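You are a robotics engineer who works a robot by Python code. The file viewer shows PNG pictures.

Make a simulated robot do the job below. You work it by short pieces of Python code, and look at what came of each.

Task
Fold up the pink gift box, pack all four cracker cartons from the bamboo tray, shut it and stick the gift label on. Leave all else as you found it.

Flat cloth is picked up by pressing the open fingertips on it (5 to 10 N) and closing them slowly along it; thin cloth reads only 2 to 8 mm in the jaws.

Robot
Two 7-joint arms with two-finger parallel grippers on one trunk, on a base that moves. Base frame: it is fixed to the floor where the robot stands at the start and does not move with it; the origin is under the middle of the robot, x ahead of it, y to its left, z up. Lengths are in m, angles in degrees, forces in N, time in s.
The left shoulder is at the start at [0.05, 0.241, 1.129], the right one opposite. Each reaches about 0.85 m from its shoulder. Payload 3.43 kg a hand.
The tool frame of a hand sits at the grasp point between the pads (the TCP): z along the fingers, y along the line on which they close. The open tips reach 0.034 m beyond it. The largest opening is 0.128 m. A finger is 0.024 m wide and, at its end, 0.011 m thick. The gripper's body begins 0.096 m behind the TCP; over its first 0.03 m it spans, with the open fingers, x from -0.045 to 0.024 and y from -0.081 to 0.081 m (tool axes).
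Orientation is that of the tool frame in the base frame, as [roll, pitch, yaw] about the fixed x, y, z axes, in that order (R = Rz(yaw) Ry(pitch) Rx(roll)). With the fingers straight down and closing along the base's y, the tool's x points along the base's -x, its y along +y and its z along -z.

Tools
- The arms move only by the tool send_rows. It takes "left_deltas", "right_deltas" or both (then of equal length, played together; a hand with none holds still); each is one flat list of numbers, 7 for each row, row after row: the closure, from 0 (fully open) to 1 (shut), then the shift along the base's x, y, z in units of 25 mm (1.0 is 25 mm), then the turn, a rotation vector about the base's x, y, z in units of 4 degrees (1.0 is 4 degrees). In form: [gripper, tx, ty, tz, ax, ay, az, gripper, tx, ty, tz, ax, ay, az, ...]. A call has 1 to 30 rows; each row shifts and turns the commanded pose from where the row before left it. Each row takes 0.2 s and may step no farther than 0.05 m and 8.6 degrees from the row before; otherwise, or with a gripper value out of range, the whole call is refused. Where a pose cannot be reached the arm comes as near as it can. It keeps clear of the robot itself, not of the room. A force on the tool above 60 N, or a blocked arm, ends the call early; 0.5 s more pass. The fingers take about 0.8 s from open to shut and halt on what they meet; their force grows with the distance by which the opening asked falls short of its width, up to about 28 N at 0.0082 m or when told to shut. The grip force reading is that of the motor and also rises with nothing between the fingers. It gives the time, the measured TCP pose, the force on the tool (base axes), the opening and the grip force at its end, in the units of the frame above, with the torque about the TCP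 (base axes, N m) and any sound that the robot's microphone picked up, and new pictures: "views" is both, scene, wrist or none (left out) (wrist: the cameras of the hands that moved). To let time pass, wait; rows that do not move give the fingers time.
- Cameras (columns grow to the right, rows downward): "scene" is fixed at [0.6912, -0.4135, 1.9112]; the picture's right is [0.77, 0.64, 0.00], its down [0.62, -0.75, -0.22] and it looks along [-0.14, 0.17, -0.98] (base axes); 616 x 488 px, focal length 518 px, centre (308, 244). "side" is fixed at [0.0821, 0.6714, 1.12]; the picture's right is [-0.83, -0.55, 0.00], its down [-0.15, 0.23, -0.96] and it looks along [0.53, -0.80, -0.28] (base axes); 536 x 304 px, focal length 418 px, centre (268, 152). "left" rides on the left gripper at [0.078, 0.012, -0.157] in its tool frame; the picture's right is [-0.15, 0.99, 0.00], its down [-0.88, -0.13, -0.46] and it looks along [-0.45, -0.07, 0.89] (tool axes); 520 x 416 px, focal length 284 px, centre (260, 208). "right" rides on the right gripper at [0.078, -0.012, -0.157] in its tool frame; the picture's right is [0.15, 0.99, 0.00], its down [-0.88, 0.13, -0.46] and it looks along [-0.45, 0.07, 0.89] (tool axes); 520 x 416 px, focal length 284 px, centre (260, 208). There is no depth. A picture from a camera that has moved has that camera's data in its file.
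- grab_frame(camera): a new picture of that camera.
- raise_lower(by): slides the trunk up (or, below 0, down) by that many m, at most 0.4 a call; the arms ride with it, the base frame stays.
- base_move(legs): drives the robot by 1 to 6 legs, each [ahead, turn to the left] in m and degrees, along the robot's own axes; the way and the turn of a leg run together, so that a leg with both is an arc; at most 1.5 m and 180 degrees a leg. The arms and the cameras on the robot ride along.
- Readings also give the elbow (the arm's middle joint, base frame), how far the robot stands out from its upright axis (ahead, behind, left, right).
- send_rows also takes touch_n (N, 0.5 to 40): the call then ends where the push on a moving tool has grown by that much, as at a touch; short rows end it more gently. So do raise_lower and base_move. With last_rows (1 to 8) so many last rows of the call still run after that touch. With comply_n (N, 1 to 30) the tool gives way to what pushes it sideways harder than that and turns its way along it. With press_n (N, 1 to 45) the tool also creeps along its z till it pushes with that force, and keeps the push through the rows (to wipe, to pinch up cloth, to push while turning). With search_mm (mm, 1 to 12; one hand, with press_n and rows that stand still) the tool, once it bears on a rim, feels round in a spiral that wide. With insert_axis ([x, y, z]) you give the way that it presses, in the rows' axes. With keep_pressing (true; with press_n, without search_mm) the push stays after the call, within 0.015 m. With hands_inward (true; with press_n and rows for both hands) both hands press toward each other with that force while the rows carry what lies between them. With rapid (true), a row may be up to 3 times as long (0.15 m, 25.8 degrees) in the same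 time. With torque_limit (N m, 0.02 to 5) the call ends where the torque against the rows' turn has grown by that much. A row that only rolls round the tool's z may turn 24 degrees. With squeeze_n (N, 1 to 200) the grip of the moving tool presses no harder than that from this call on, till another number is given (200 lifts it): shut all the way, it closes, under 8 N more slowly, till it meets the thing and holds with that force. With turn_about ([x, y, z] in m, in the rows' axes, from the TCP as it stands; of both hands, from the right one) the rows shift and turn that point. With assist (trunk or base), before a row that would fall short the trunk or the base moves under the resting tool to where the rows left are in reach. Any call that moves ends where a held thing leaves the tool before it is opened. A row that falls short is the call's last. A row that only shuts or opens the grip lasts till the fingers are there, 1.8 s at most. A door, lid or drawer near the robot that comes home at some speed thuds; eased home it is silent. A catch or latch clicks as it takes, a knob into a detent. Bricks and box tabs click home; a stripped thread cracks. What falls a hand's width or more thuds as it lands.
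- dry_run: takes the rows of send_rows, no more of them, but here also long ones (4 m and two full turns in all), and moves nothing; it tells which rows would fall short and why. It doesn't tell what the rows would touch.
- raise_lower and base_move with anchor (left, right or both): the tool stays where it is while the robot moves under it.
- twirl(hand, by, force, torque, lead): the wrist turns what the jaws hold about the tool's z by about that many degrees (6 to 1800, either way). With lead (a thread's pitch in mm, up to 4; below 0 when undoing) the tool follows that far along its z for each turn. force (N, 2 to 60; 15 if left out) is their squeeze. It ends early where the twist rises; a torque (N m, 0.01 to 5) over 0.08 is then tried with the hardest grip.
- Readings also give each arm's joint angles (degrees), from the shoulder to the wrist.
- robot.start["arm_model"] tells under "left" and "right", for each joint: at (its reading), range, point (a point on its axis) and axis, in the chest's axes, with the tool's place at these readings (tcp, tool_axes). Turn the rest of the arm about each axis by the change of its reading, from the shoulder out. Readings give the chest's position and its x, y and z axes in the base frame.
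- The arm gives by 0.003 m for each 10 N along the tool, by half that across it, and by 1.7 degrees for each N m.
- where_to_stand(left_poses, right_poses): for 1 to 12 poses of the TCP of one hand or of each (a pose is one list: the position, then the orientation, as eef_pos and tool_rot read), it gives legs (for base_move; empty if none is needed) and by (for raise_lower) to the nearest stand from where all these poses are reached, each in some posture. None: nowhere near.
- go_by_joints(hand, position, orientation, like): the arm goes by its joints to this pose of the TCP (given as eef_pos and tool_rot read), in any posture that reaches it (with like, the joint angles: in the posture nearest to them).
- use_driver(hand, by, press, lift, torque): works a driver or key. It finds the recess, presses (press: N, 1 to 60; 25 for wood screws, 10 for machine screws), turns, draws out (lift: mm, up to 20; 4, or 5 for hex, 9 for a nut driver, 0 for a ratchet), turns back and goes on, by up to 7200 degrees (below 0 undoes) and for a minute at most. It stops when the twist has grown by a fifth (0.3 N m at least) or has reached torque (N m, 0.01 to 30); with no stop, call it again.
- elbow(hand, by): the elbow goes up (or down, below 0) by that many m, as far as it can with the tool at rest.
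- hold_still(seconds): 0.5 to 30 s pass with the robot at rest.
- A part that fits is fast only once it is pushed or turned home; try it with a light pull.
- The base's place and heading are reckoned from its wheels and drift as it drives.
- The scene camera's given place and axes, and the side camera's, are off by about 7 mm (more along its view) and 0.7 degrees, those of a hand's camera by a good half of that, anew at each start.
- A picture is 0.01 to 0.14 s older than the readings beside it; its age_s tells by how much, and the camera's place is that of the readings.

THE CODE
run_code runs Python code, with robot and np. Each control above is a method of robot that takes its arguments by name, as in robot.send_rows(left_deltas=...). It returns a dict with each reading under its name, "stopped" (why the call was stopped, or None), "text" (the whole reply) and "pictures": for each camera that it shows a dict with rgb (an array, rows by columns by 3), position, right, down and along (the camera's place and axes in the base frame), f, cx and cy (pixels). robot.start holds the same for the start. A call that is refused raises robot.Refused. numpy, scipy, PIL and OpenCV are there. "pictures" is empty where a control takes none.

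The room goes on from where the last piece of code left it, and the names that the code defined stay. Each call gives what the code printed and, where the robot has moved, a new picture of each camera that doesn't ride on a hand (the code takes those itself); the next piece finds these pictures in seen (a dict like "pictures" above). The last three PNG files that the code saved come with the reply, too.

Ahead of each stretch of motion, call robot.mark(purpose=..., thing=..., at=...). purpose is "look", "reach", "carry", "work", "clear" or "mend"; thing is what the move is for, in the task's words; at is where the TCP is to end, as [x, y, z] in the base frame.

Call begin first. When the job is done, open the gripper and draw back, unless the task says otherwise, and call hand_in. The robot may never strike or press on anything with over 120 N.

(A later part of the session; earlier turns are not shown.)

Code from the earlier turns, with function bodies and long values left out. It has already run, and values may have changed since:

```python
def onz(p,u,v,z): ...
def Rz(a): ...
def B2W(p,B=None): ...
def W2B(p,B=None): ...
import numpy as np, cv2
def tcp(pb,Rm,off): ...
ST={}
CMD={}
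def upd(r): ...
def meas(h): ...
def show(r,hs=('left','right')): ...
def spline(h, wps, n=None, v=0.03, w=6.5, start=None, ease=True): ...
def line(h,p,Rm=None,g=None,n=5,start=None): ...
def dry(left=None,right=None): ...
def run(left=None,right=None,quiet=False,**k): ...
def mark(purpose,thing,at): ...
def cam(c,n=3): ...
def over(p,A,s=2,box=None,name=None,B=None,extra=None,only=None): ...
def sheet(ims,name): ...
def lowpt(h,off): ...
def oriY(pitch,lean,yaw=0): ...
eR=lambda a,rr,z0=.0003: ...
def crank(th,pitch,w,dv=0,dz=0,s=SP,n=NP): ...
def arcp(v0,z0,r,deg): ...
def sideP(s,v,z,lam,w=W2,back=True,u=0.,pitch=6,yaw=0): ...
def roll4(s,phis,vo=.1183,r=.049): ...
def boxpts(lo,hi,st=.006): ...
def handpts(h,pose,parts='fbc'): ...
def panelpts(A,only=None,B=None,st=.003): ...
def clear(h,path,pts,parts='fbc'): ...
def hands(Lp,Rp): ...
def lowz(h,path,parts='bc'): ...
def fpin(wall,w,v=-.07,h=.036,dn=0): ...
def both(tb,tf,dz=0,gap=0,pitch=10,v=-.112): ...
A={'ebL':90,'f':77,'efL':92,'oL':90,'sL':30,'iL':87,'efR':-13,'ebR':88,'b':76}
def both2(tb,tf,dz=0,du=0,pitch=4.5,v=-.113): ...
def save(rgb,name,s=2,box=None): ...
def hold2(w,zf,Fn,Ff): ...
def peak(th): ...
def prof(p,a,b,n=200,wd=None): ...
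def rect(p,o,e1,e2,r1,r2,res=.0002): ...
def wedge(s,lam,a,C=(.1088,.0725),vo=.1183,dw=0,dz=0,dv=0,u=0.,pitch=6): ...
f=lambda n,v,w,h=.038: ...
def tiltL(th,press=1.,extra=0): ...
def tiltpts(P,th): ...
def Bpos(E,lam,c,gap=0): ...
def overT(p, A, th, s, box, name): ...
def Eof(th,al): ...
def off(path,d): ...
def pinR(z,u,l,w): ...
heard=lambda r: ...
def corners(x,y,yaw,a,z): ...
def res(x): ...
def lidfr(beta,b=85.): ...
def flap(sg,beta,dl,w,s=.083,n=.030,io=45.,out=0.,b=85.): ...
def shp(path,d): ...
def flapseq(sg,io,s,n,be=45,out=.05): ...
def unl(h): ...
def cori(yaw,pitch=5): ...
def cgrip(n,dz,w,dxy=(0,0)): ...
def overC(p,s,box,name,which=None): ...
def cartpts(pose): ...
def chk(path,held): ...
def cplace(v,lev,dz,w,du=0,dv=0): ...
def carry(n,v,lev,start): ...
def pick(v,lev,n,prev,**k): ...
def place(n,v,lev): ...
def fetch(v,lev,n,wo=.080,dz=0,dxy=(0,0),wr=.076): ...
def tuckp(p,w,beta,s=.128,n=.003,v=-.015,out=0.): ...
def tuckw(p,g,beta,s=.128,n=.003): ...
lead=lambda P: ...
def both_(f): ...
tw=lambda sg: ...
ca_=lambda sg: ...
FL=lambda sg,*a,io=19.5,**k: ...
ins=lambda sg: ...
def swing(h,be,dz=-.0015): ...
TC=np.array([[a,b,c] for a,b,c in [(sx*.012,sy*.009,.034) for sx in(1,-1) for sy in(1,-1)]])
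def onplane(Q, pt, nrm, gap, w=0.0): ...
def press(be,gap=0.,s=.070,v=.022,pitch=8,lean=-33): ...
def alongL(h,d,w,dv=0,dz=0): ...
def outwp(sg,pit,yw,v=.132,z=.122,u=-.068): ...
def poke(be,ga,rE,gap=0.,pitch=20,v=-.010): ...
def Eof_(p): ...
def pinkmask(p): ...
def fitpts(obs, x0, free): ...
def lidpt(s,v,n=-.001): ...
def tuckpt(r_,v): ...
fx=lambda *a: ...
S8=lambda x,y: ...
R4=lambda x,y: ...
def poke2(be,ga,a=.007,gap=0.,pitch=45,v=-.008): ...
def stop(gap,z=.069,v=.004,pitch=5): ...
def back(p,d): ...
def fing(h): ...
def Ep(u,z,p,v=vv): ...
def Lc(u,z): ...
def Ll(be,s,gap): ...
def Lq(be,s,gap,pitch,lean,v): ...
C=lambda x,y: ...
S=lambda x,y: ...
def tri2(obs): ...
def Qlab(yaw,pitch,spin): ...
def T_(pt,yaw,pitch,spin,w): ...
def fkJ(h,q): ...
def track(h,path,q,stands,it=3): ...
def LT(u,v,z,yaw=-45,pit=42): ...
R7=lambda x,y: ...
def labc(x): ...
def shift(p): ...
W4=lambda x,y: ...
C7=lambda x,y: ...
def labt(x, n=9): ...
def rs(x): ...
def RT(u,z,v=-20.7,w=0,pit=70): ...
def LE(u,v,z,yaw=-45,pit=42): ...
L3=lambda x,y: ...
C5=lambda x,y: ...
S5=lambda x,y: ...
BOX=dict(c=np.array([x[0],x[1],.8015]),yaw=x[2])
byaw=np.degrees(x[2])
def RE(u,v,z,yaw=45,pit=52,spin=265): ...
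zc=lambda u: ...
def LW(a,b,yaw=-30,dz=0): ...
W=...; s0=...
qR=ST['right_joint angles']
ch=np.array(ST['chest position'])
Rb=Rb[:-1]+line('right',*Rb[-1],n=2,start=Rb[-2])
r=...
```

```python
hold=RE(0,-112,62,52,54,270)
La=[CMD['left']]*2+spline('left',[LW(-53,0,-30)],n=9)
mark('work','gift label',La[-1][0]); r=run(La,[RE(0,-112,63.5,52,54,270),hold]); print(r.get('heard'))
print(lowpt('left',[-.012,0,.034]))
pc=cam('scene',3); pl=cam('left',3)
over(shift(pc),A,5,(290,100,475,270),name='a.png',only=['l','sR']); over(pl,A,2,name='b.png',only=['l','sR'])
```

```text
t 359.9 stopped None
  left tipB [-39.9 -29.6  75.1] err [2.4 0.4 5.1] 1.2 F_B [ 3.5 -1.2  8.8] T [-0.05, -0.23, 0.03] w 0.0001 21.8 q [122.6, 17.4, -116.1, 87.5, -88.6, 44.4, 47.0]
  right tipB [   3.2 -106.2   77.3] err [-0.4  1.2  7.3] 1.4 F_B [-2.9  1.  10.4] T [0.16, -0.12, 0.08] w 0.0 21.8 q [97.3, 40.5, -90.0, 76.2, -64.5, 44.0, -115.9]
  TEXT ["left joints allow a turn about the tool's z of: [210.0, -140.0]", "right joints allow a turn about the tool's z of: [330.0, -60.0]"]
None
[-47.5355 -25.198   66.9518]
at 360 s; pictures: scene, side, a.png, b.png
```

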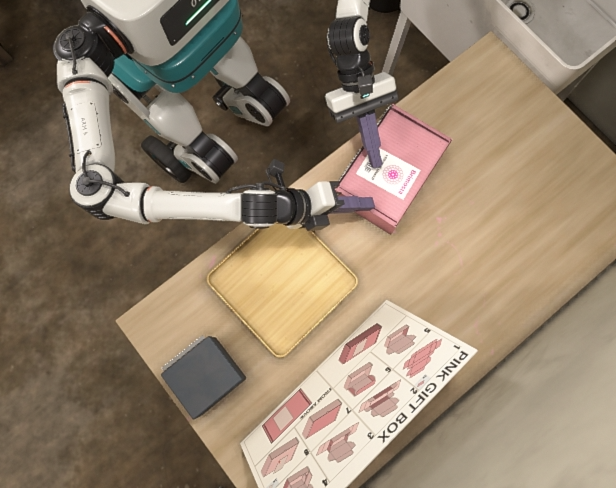

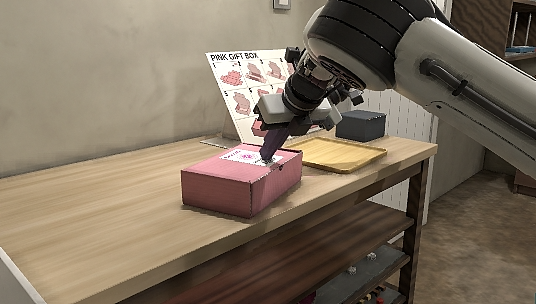

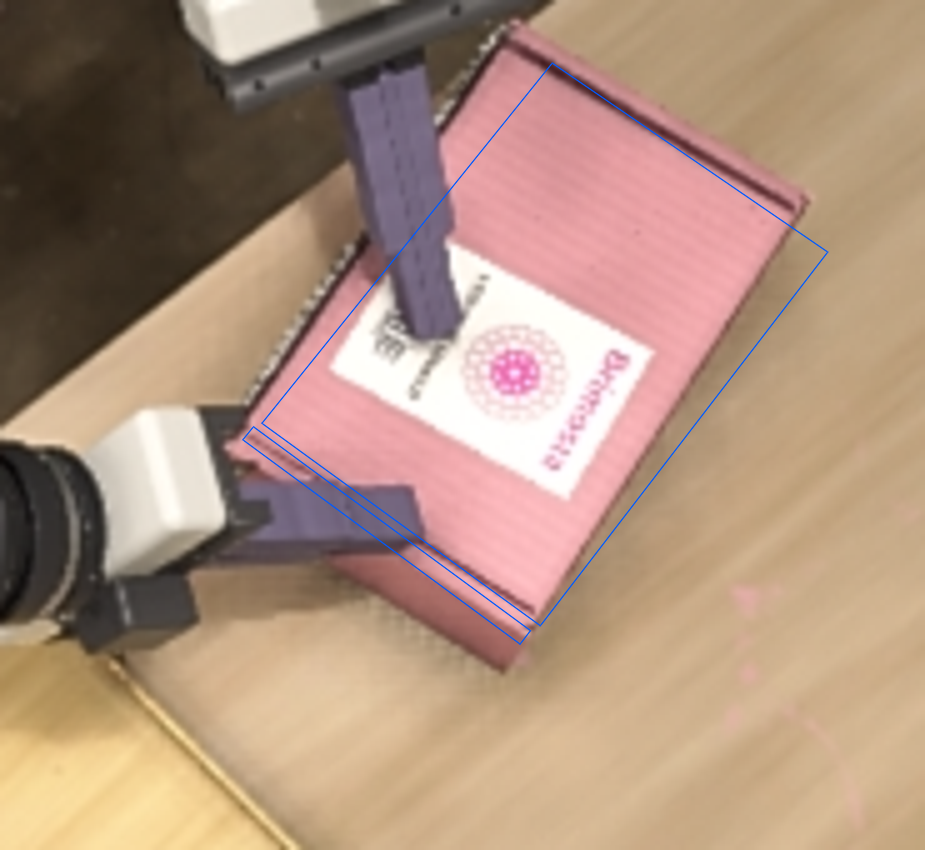

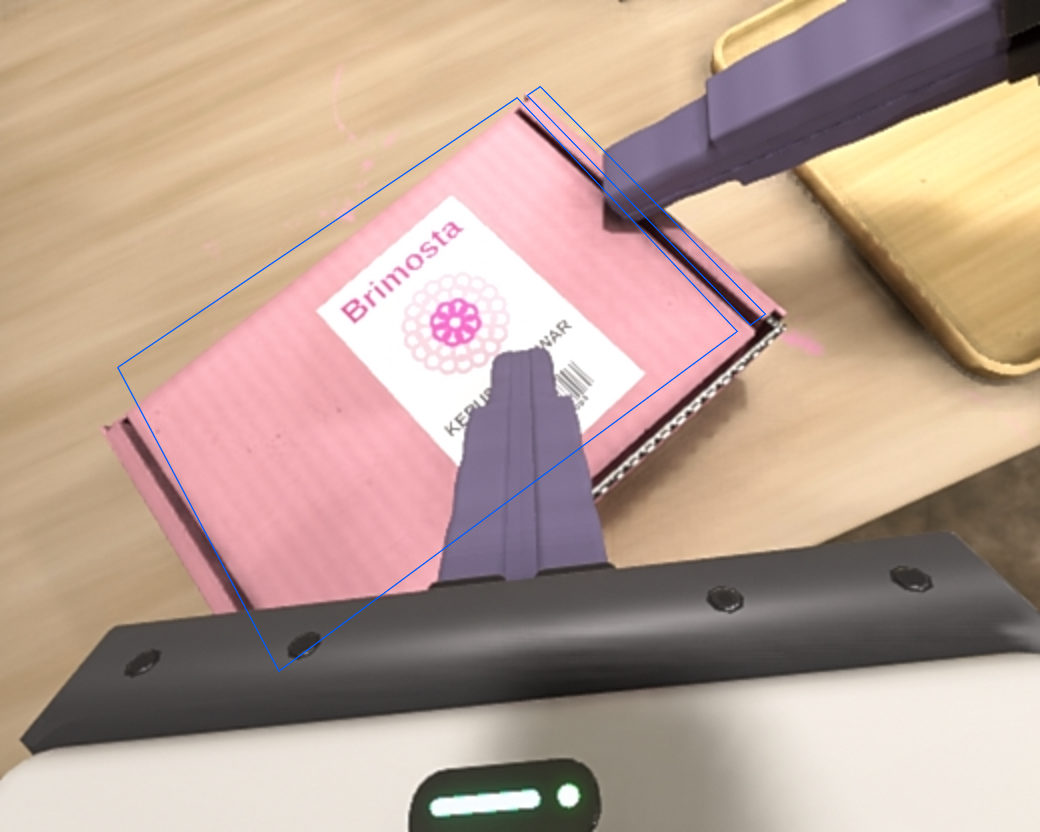

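```python
def labfit(pl,px):
    # px: far-right, far-left, near-right corners in the left wrist picture
    X=[onz(pl,u,v,.8015+z) for (u,v),z in zip(px,(.069,.069,.0655))]
    a=X[0]-X[2]; b=X[1]-X[0]; ya=(np.arctan2(a[1],a[0])+np.arctan2(b[1],b[0])-np.pi/2)/2
    print('size',np.linalg.norm(a).round(4),np.linalg.norm(b).round(4),'yaw',np.degrees(np.arctan2(a[1],a[0])).round(1),(np.degrees(np.arctan2(b[1],b[0]))-90).round(1))
    return (X[1]+X[2])/2,ya
C5=lambda x,y:np.array([290+x/5,100+y/5]); pcs=shift(pc)
obs=[(pl,fx(72,-116,69),(533/2,92/2),1),(pl,fx(-72,-116,69),(781/2,311/2),1),(pl,fx(72,116,69),(104/2,430/2),1),(pcs,fx(76,-116,0),C5(506,672),1),(pcs,fx(76,116,69),C5(812,200),1),(pcs,fx(-74,116,69),C5(517,18),1)]
x=fitpts(obs,[BOX['c'][0]-.01,BOX['c'][1],BOX['yaw']+.08,91,87],[0,1,2]); print(x,np.degrees(x[2]))
BOX=dict(c=np.array([x[0],x[1],.8015]),yaw=x[2]); byaw=np.degrees(x[2])
lc,ly=labfit(pl,[(451/2,196/2),(317/2,311/2),(645/2,374/2)]); print(W2B(lc)*1000,np.degrees(ly)-byaw)
fl=B2W(np.array([-.076,.116,0])); e0,e1=np.array([.325,-.61]),np.array([.53,.47]); ed=(e1-e0)/np.linalg.norm(e1-e0); print('corner from table edge',(fl[:2]-e0)@[ed[1],-ed[0]])
pm,Qm=meas('left'); q=(pm+Qm@[-.012,0,.034]-lc)@Rz(ly); print('finger on label',q*1000, 'hold',lowpt('right',[0,-.009,.034]))
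```

```text
res [ 0.5  1.9 -0.1 -0.9 -0.1 -0.1 -0.   0.5  0.6 -0.1  0.1  0.7]
[ 0.5673  0.0183  0.1082 91.     87.    ] 6.20147438931802
size 0.1139 0.0754 yaw 9.0 9.1
[ -1.2261 -21.5735  67.25  ] 2.862734943277238
corner from table edge 0.014381576790082647
finger on label [-37.0522   1.5144  -0.2982] hold [   2.7334 -110.3119   69.8851]
at 360 s; pictures: none, as the robot has not moved
```

```python
def LW(a,b,yaw=-35,dz=0):
    p=lc+Rz(ly)@np.array([a,b,0])/1000; p[2]=.8015+(65.5-(34-a)*.022+dz)/1000; Q=Qlab(np.degrees(ly)+yaw,42,180)
    return (p-Q@np.array([-.012,0,.034]),Q,1.)
La=spline('left',[LW(-54,2,-37,.3),LW(-53,23,-37,.3),LW(-45,26,-37,0),LW(0,26,-38,-.5),LW(54,26,-39,-.5)],v=.012)
print(len(La),min(hands(La,[CMD['right']]))); r=dry(La)
if 'short' not in r['text']:
    mark('work','gift label',La[-1][0]); r=run(La); show(r,['right']); print(r.get('heard'))
    pc=cam('scene',3); pl=cam('left',3)
    over(shift(pc),A,5,(290,90,475,270),name='a.png',only=['l','sR']); over(pl,A,2,name='b.png',only=['l','sR'])
```

```text
16 68
DRY every row is in reach
t 363.5 stopped None
  left tipB [58.4  2.2 75.7] err [-0.4  0.5  2.1] 0.5 F_B [-3.8 -0.3  5.4] T [-0.05, 0.03, -0.04] w 0.0001 22.0 q [111.8, 15.9, -109.6, 63.2, -77.1, 47.3, 17.7]
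  TEXT ["left joints allow a turn about the tool's z of: [190.0, -160.0]"]
t 363.5 stopped None
  right tipB [   7.  -105.6   77.7] err [0.1 2.4 7.7] 1.5 F_B [0.7 1.2 9.1] T [0.16, -0.2, -0.04] w 0.0 21.9 q [97.1, 40.4, -90.2, 76.2, -64.8, 43.5, -115.8]
  TEXT ["left joints allow a turn about the tool's z of: [190.0, -160.0]"]
None
at 364 s; pictures: scene, side, a.png, b.png
```

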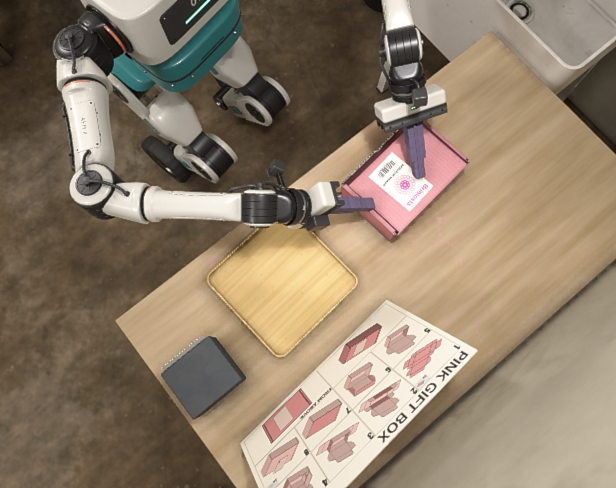

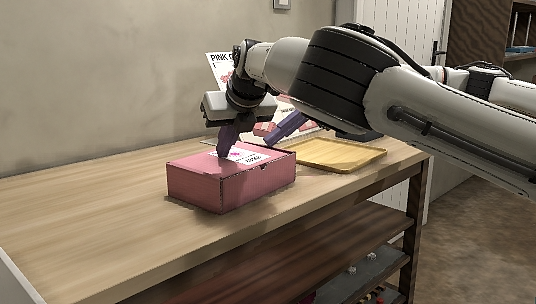

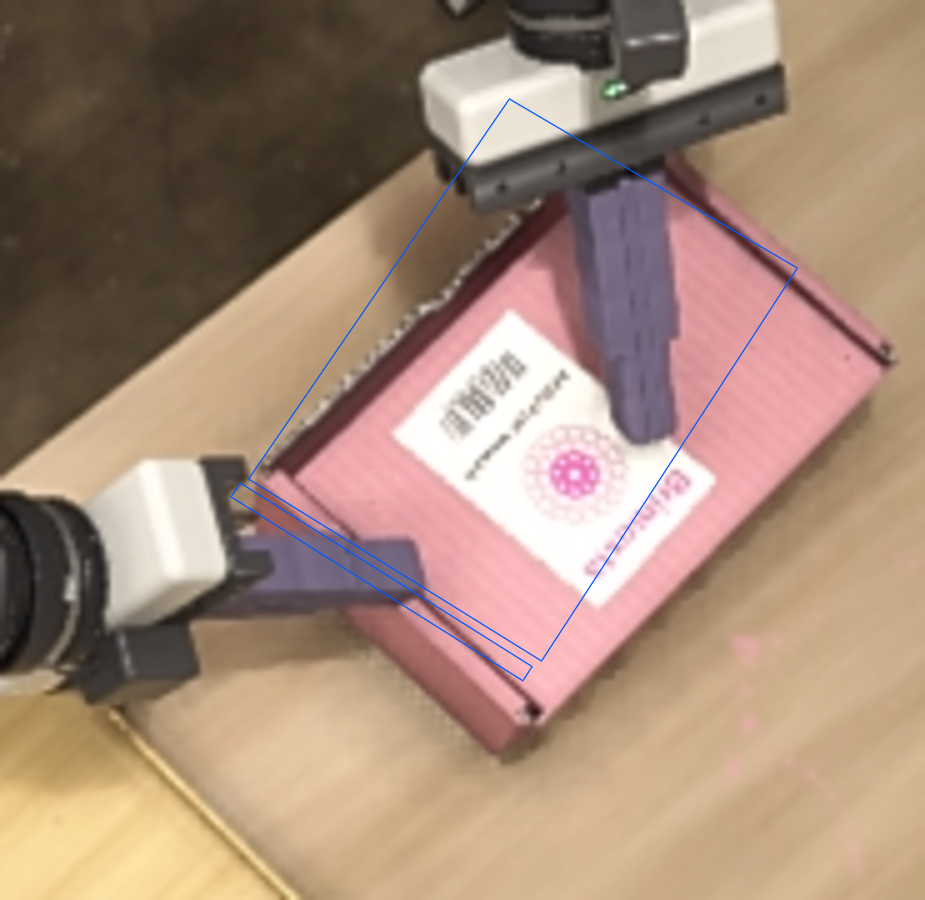

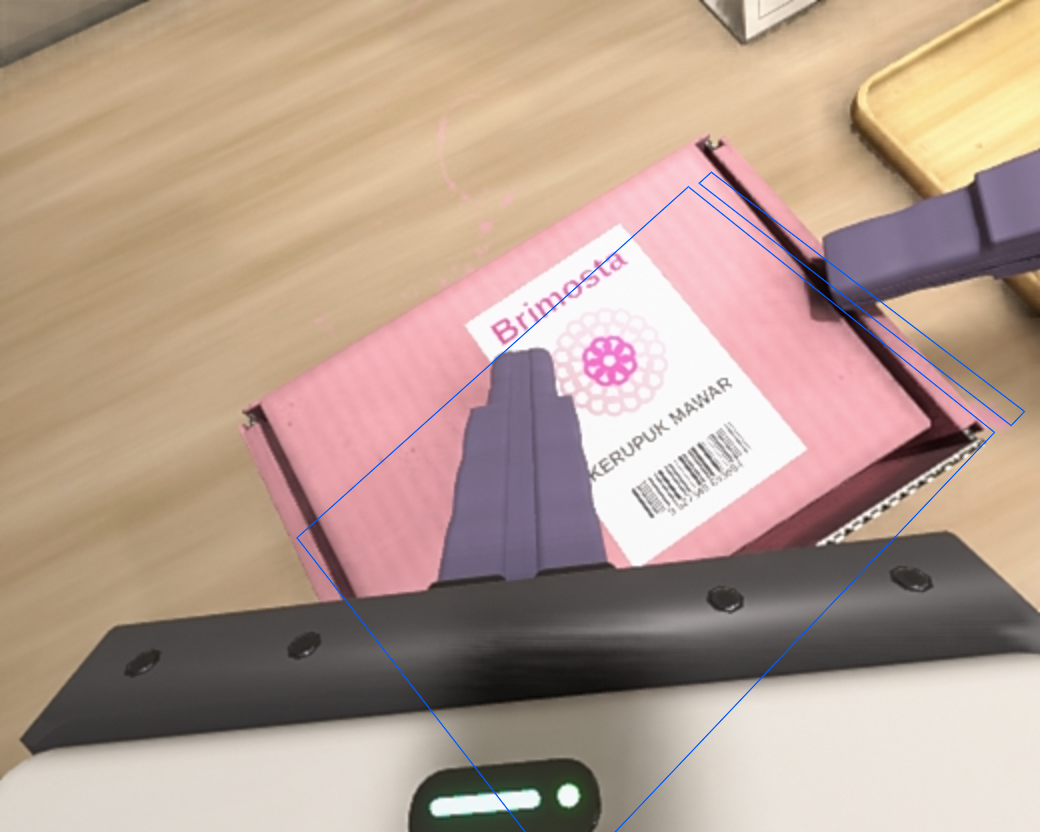

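```python
C5=lambda x,y:np.array([290+x/5,90+y/5]); pcs=shift(pc); ps=cam('side',4)
obs=[(pl,fx(72,-116,69),(722/2,139/2),1),(pl,fx(-72,-116,69),(982/2,424/2),1),(pl,fx(72,116,69),(243/2,428/2),1),(pcs,fx(76,-116,0),C5(503,760),1),(pcs,fx(74,116,69),C5(893,343),1),(pcs,fx(-72,-116,69),C5(268,478),1)]
x=fitpts(obs,[BOX['c'][0]+.02,BOX['c'][1],BOX['yaw']-.18,91,87],[0,1,2]); print(x,np.degrees(x[2]))
BOX=dict(c=np.array([x[0],x[1],.8015]),yaw=x[2]); byaw=np.degrees(x[2])
lc,ly=labfit(pl,[(621/2,224/2),(465/2,324/2),(807/2,449/2)]); print(W2B(lc)*1000,np.degrees(ly)-byaw)
pm,Qm=meas('left'); q=(pm+Qm@[-.012,0,.034]-lc)@Rz(ly); print('finger on label',q*1000, 'hold',lowpt('right',[0,-.009,.034]))
over(pl,A,3,(100,50,520,300),name='a.png',only=['l','sR','sL','f']); save(ps['rgb'],'b.png',8,(160,120,305,225))
```

```text
res [ 2.3  1.4 -1.6 -1.5 -0.9  0.9 -1.2  0.1 -0.1  0.7 -0.5  0.7]
[ 0.5975  0.0185 -0.0928 91.     87.    ] -5.3174022099997655
size 0.1137 0.0763 yaw -3.1 -3.3
[  6.1638 -22.2635  67.25  ] 2.1382745770629956
finger on label [13.8424 36.235   0.3509] hold [  -4.7186 -109.5011   70.2855]
at 364 s; pictures: a.png, b.png
```

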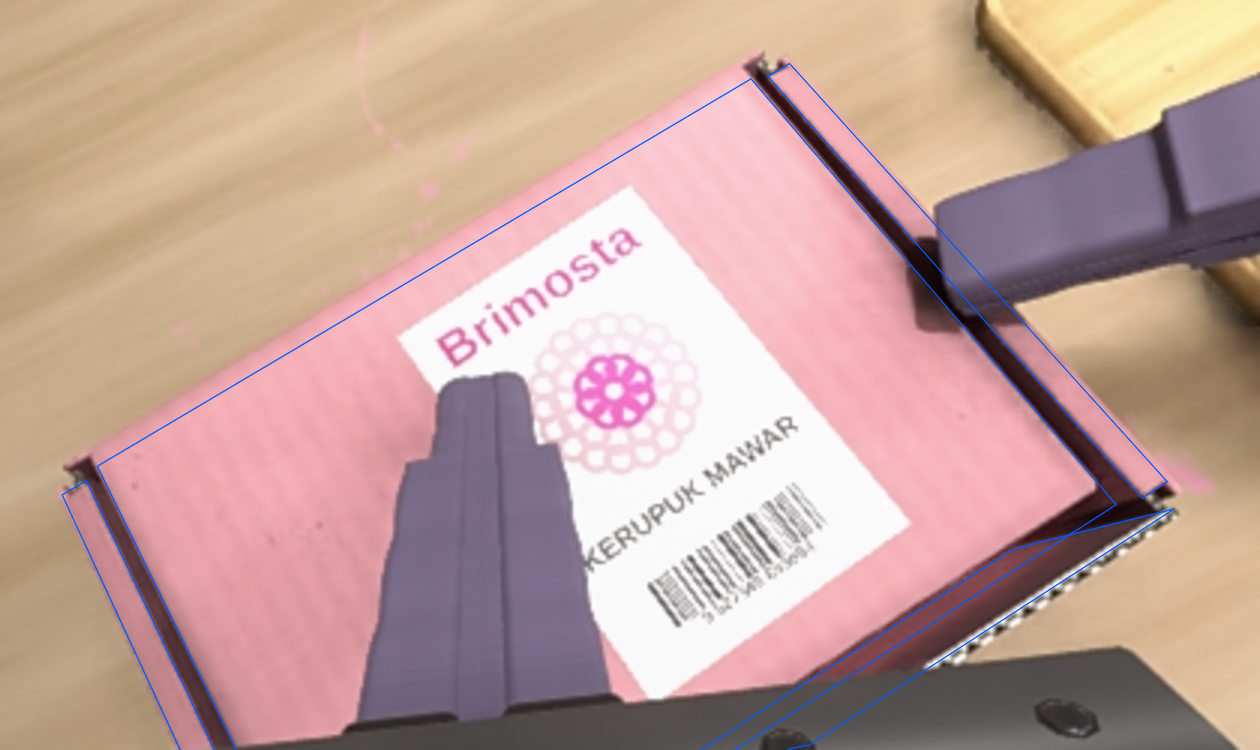

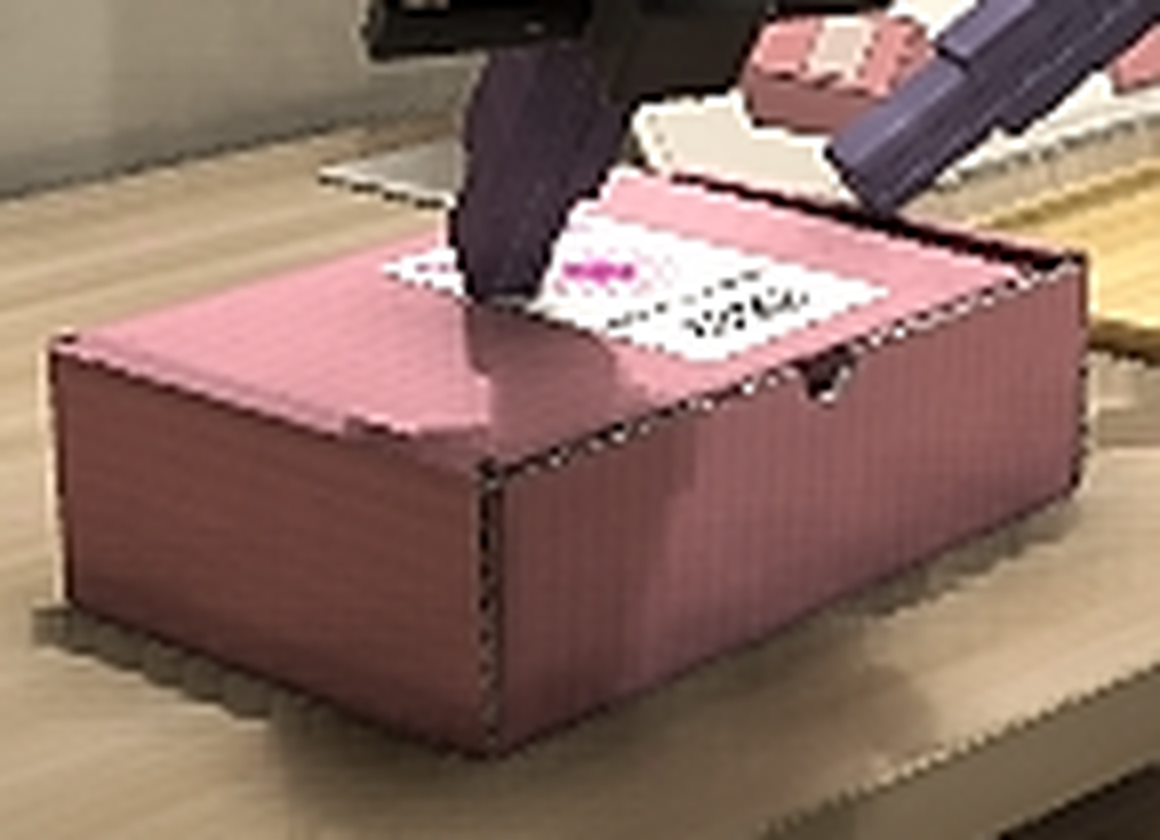

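```python
La=spline('left',[LW(20,33,-30,8),LW(50,27,-30,8),LW(52,26,-30,-.3),LW(44,26,-30,-.5),LW(-4,26,-30,-.3),LW(-7,24,-30,8)],v=.012)
print(len(La),min(hands(La,[CMD['right']])),[round((p+Q@[-.012,0,.034])[2]*1000-801.5) for p,Q,_ in La]); r=dry(La)
if 'short' not in r['text']:
    mark('work','gift label',La[-1][0]); r=run(La); show(r,['right']); print(r.get('heard'))
    pc=cam('scene',3); pl=cam('left',3)
    over(shift(pc),A,5,(290,90,475,270),name='a.png',only=['l','sR']); over(pl,A,2,name='b.png',only=['l','sR'])
```

```text
13 82 [72, 73, 74, 74, 73, 65, 65, 65, 65, 64, 64, 65, 73]
DRY every row is in reach
t 367.1 stopped None
  left tipB [ 6.4 -2.9 77.9] err [ 0.1 -0.1 -2.9] 0.3 F_B [-0.5 -0.3 -0.2] T [0.0, -0.03, -0.03] w 0.0001 21.7 q [114.1, 17.3, -110.6, 68.1, -75.4, 46.4, 17.4]
  TEXT ["left joints allow a turn about the tool's z of: [190.0, -170.0]"]
t 367.1 stopped None
  right tipB [  -3.3 -106.4   76.8] err [-1.   1.1  6.9] 1.2 F_B [-2.4 -1.1  9.6] T [0.14, -0.12, 0.02] w 0.0 21.5 q [97.2, 40.5, -90.1, 76.2, -64.6, 44.0, -115.9]
  TEXT ["left joints allow a turn about the tool's z of: [190.0, -170.0]"]
None
at 367 s; pictures: scene, side, a.png, b.png
```

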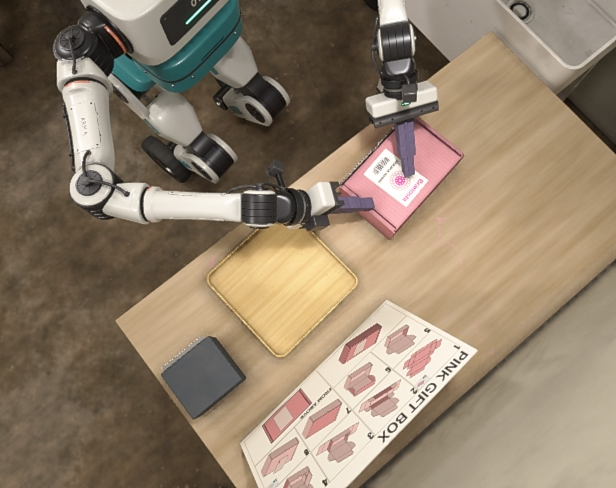

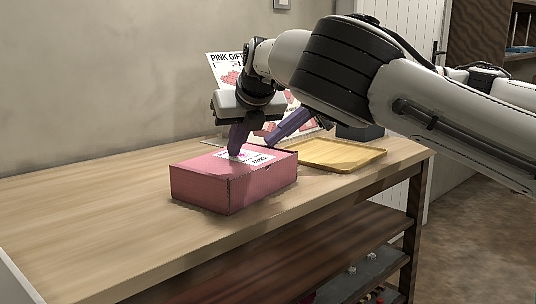

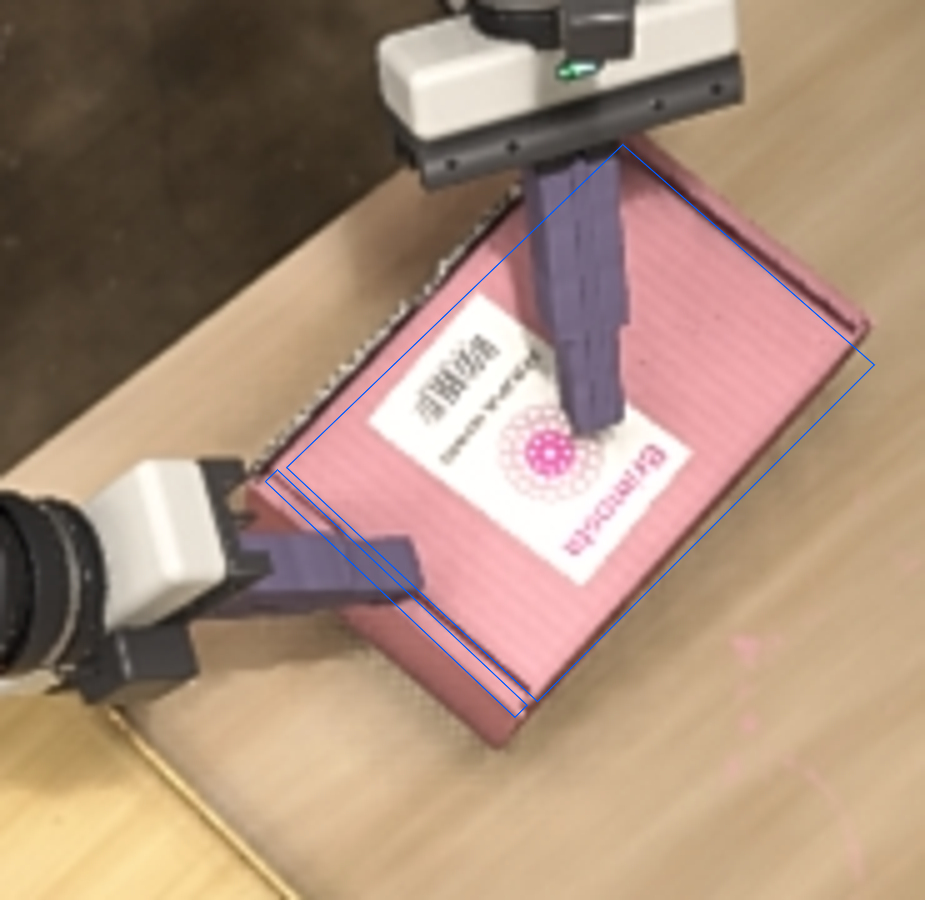

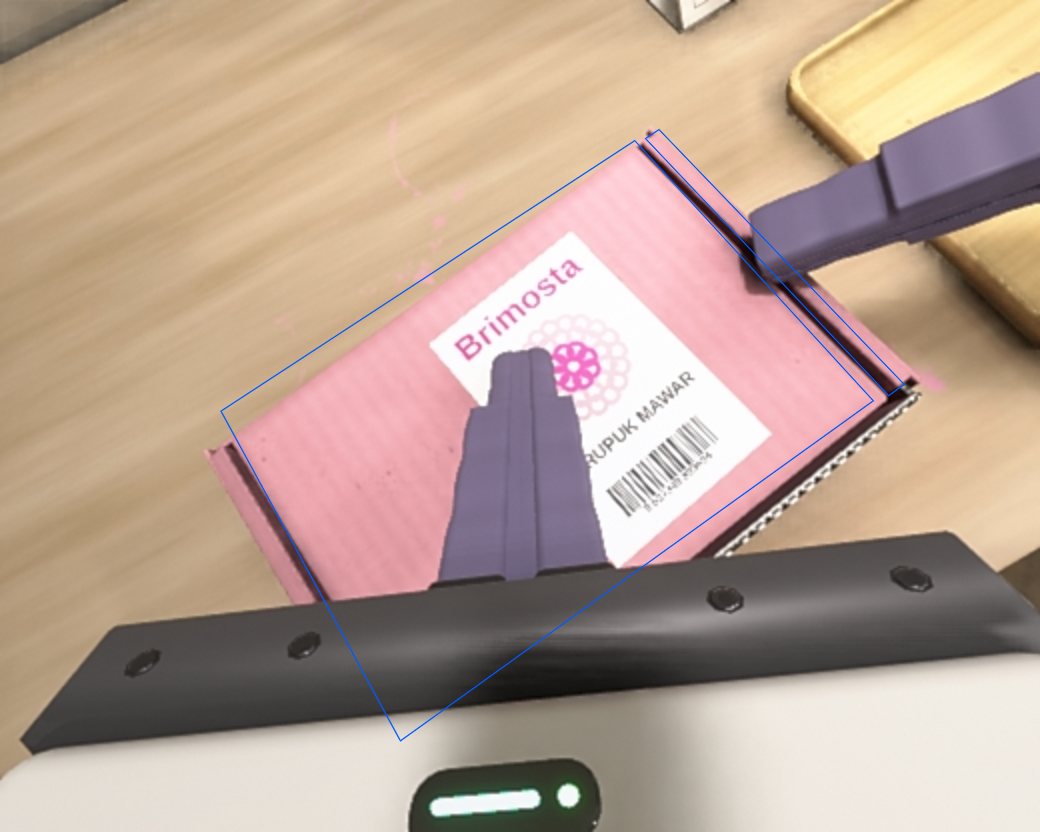

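```python
lc,ly=labfit(pl,[(571/2,231/2),(429/2,343/2),(771/2,433/2)])
La=spline('left',[LW(25,5,-31,10),LW(51,-24,-32,9)],v=.022)
La+=line('left',*LW(52,-26,-32,-.3),n=2,start=La[-1])
La+=spline('left',[LW(-58,-26,-30,0)],start=La[-1],v=.013)
print(len(La),hands(La,[CMD['right']])); r=dry(La)
if 'short' not in r['text']:
    mark('work','gift label',La[-1][0]); r=run(La); show(r,['right']); print(r.get('heard'))
    pc=cam('scene',3); pl=cam('left',3)
    over(shift(pc),None,5,(290,90,475,270),name='a.png'); over(pl,None,2,name='b.png')
```

```text
size 0.1137 0.0758 yaw -0.1 -0.2
19 [77, 73, 67, 61, 57, 57, 55, 51, 47, 43, 40, 37, 31, 27, 27, 29, 34, 40, 46]
DRY every row is in reach
t 371.4 stopped None
  left tipB [-50.3 -57.2  74.2] err [2.3 1.8 2.3] 0.9 F_B [ 2.7 -0.   5. ] T [-0.06, -0.17, -0.01] w 0.0001 21.4 q [122.2, 14.0, -116.7, 83.9, -85.3, 42.6, 43.8]
  TEXT ["left joints allow a turn about the tool's z of: [210.0, -130.0]"]
t 371.4 stopped None
  right tipB [  -4.  -105.5   76.6] err [-1.5  2.   6.7] 1.2 F_B [-3.5 -0.  10.1] T [0.18, -0.04, 0.07] w 0.0 21.9 q [97.1, 40.5, -90.0, 76.2, -64.4, 44.0, -116.1]
  TEXT ["left joints allow a turn about the tool's z of: [210.0, -130.0]"]
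None
at 371 s; pictures: scene, side, a.png, b.png
```

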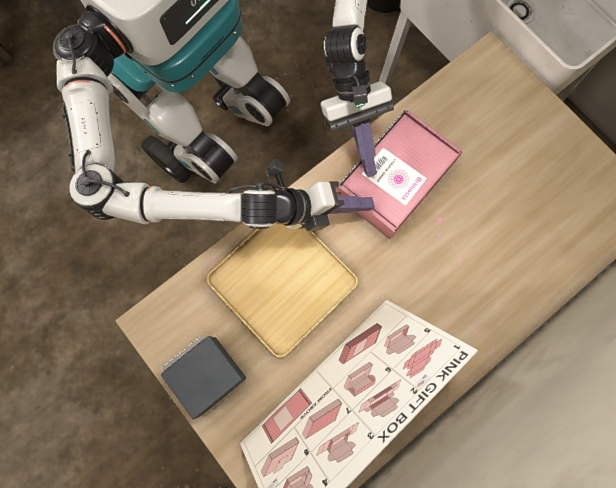

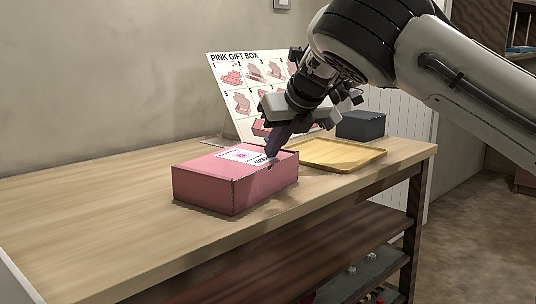

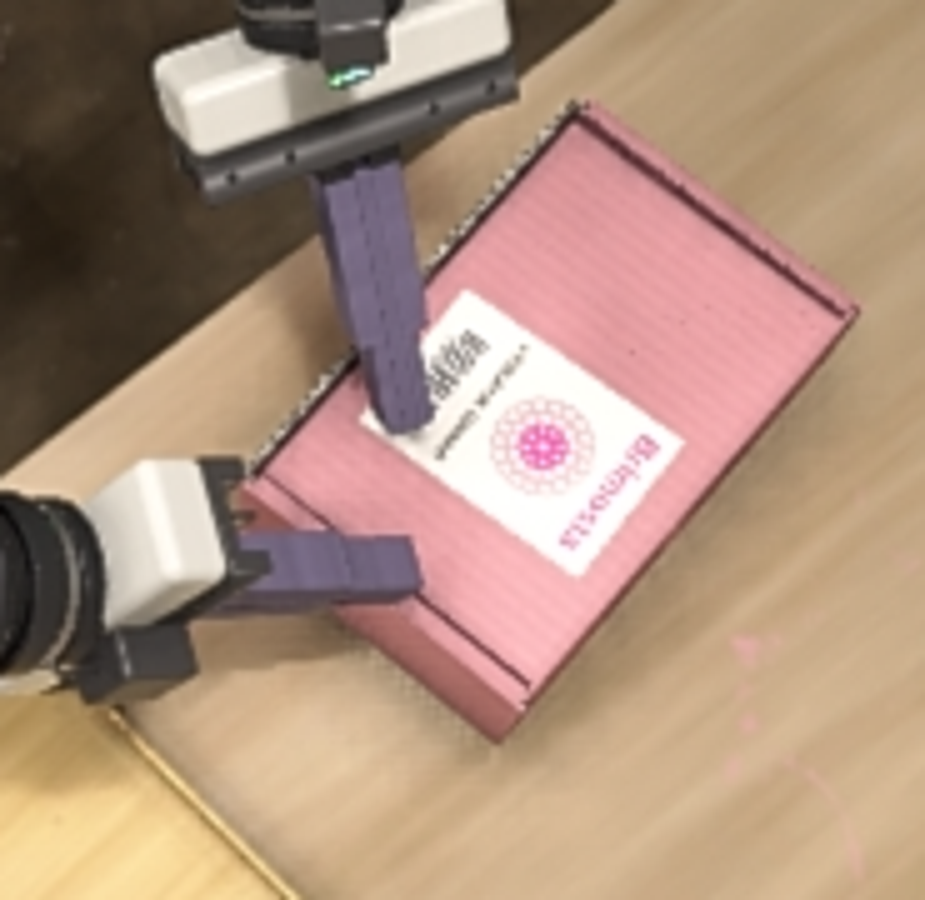

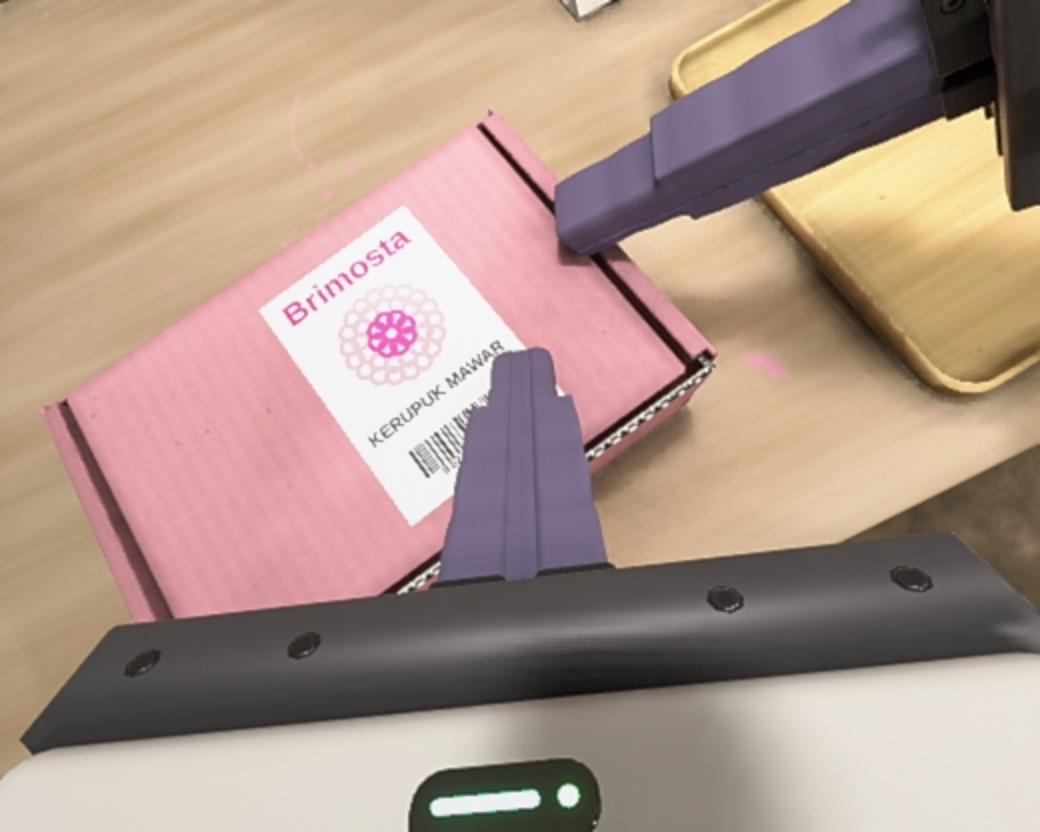

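```python
X=[onz(pl,u/2,v/2,.8015+z) for (u,v),z in zip([(403,205),(259,310),(411,527)],(.069,.069,.066))]
lc=(X[0]+X[2])/2; a=X[1]-X[2]; ly=np.arctan2(a[1],a[0]); pm,Qm=meas('left'); q=(pm+Qm@[-.012,0,.034]-lc)@Rz(ly)*1000; print('finger on label',q)
pL,QL,_=CMD['left']; pR,QR,_=CMD['right']
La=spline('left',[(pL+[0,0,.014],QL,1.),(pL+[-.025,.04,.06],QL,.6),T_([.43,.20,1.0],-22,45,180,.128)],v=.035)
Rb=[CMD['right']]*2+spline('right',[(pR+[0,0,.018],QR,1.),(pR+[-.03,-.04,.07],QR,.7),T_([.45,-.24,1.0],25,52,265,.128)],v=.035)
print(len(La),len(Rb),hands(La,Rb)); pts=panelpts(A,['l','f','sR','sL','oR','oL']); print(clear('left',La,pts),clear('right',Rb,pts)); r=dry(La,Rb)
if q[0]<-47 and 'short' not in r['text']:
    mark('clear','pink gift box',La[-1][0]); r=run(La,Rb); print(r.get('heard'))
    pc=cam('scene',6); pl=cam('left',4); pr=cam('right',4); ps=cam('side',6)
    sheet([over(pc,None,5,(325,95,480,255)),over(ps,None,6,(160,125,310,225))],'a.png'); save(pl['rgb'],'b.png',2); save(pr['rgb'],'c.png',2)
```

```text
finger on label [-49.2866 -23.9627  -1.475 ]
12 13 [48, 60, 79, 98, 119, 144, 174, 207, 242, 277, 312, 343, 350]
[15, 30, 47, 60, 74, 88, 103, 118, 135, 154, 171, 179] [0, 0, 10, 23, 42, 63, 83, 102, 123, 144, 164, 183, 199]
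DRY every row is in reach
t 375.1 stopped None
  left tipB [-183.5  166.1  196.8] err [ 0.3  0.9 -1.6] 0.3 F_B [0.4 0.1 0.8] T [0.02, 0.02, 0.0] w 0.1273 0.1 q [146.5, 56.8, -114.9, 111.8, -77.3, 62.8, 33.2]
  right tipB [-122.9 -270.8  197.6] err [-0.   0.2 -0.9] 0.4 F_B [-0.9 -0.5  0.2] T [-0.01, 0.0, 0.02] w 0.1281 0.0 q [127.7, 68.9, -95.5, 112.7, -85.4, 63.4, -60.6]
  TEXT ["left joints allow a turn about the tool's z of: [200.0, -140.0]", "right joints allow a turn about the tool's z of: [230.0, -110.0]"]
None
at 375 s; pictures: scene, side, a.png, b.png, c.png
```

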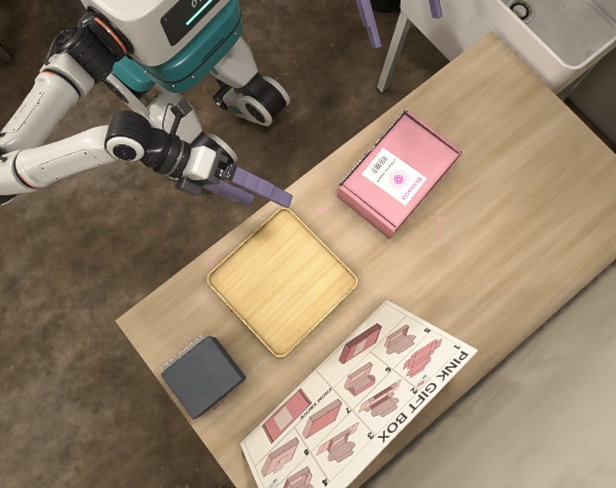

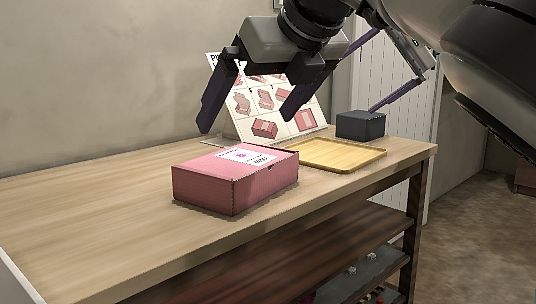

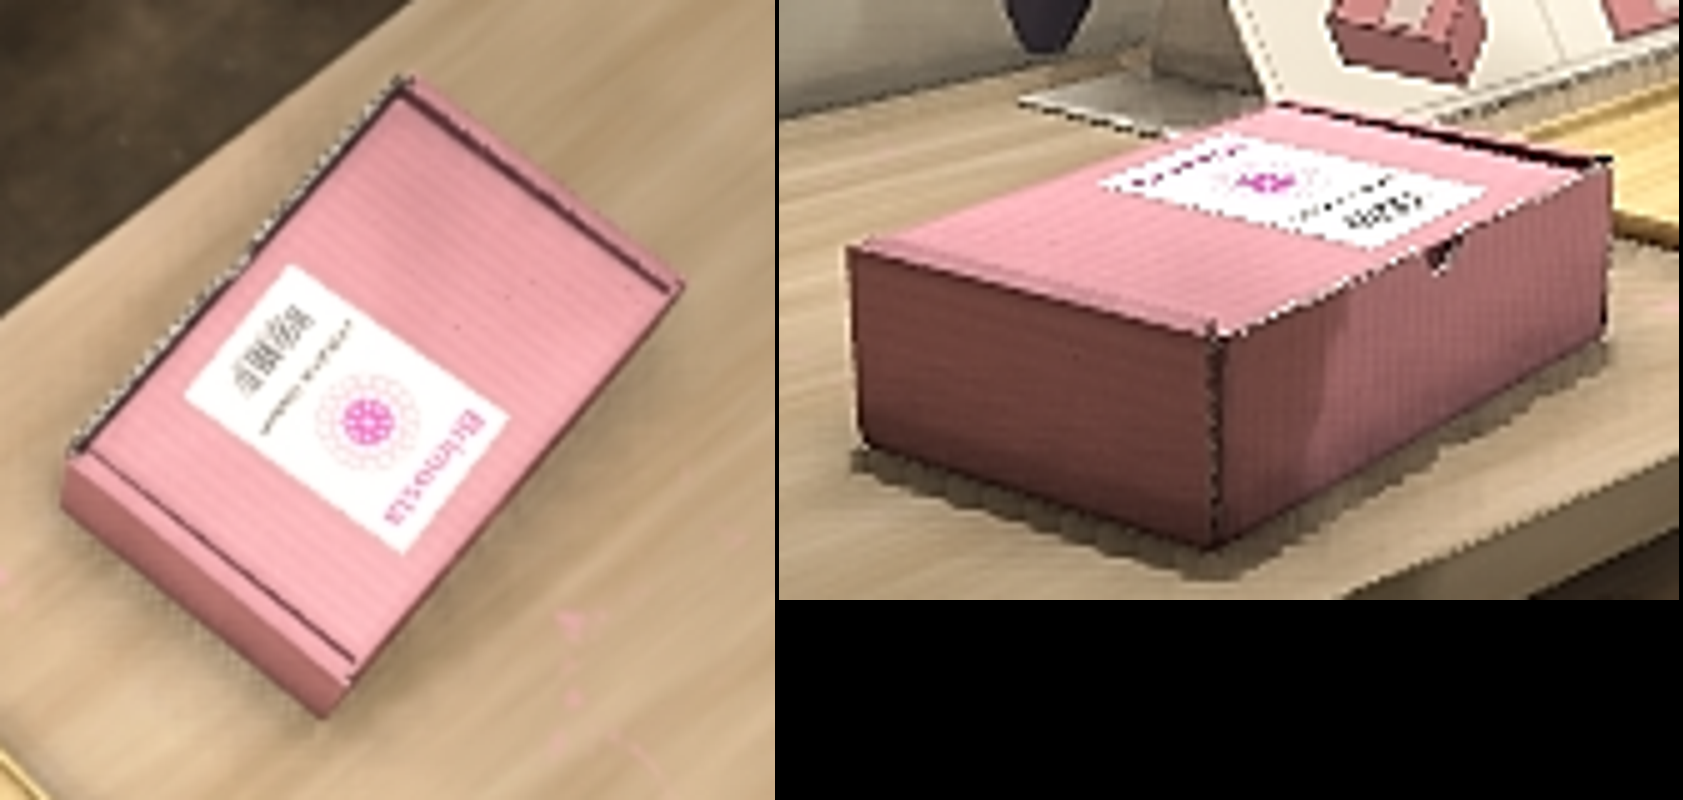

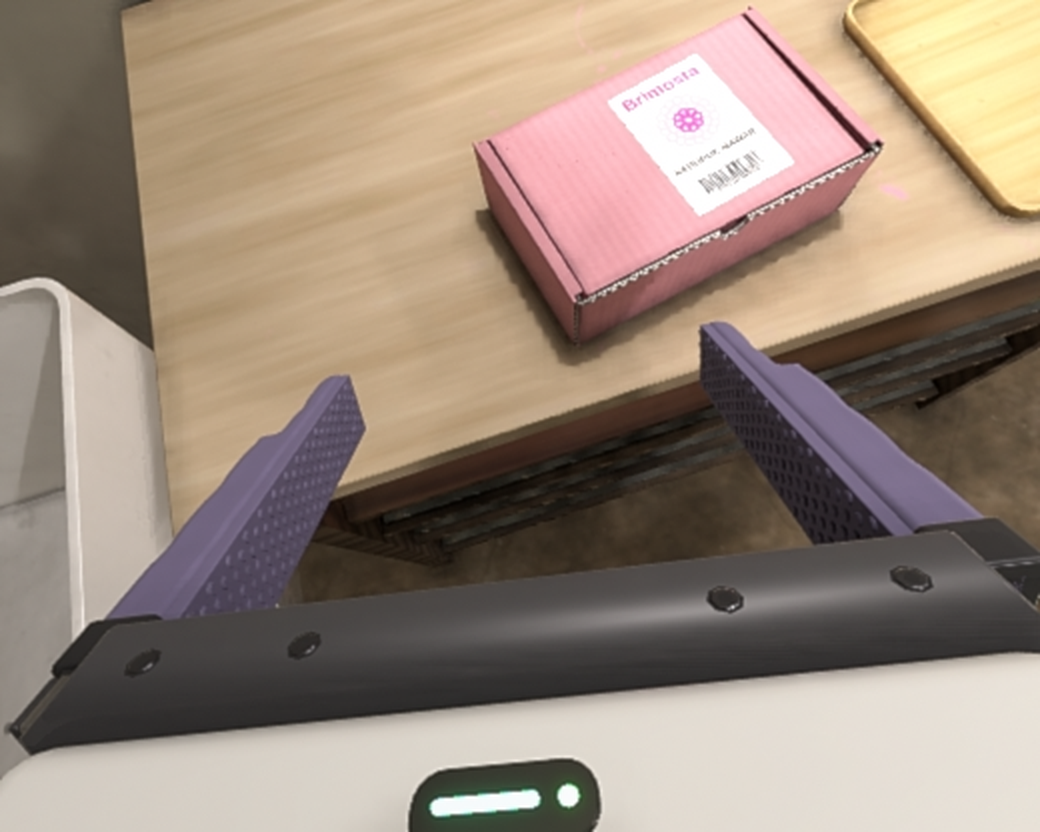

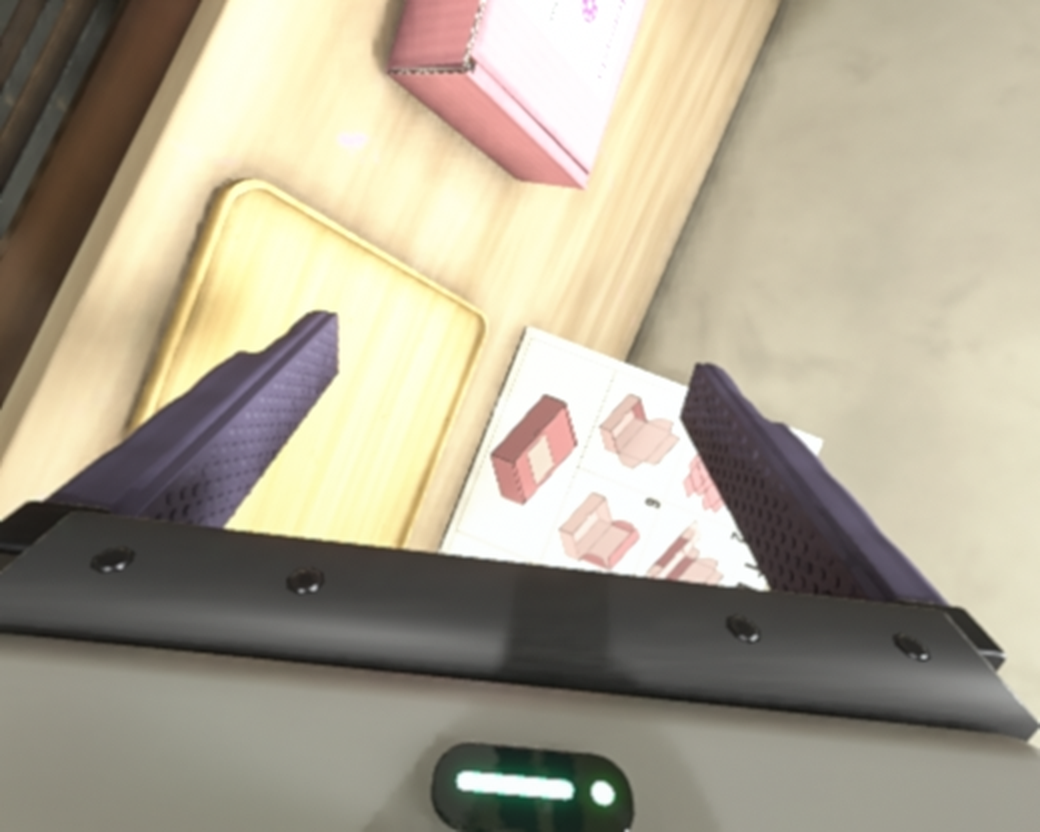

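```python
pl0=pl; r=robot.hold_still(seconds=3); upd(r); print(r.get('heard'))
pc=cam('scene',6); pl=cam('left',4)
C5=lambda x,y:(325+x/5,95+y/5)
bx=np.array([onz(pc,*C5(*a),.8705) for a in[(412,75),(686,286),(347,683),(72,458)]]); lb=np.array([onz(pc,*C5(*a),.869) for a in[(290,263),(511,416),(402,553),(183,396)]])
c=bx.mean(0); d=(bx[1]-bx[0])+(bx[2]-bx[3]); ya=np.arctan2(d[1],d[0]); e=(lb[1]-lb[0])+(lb[2]-lb[3])
print('box',c.round(3),np.degrees(ya).round(1),'label centre',((lb.mean(0)-c)@Rz(ya)*1000).round(1),'turn',np.degrees(np.arctan2(e[1],e[0])-ya).round(1))
sheet([robot.start['pictures']['scene']['rgb'],pc['rgb']],'a.png')
sheet([over(pl0,None,3,(220,0,460,190)),over(pl,None,3,(220,0,460,190))],'b.png')
```

```text
None
box [0.584 0.016 0.87 ] -1.1 label centre [ -1.5 -21.2  -1.5] turn 3.6
at 378 s; pictures: scene, side, a.png, b.png
```

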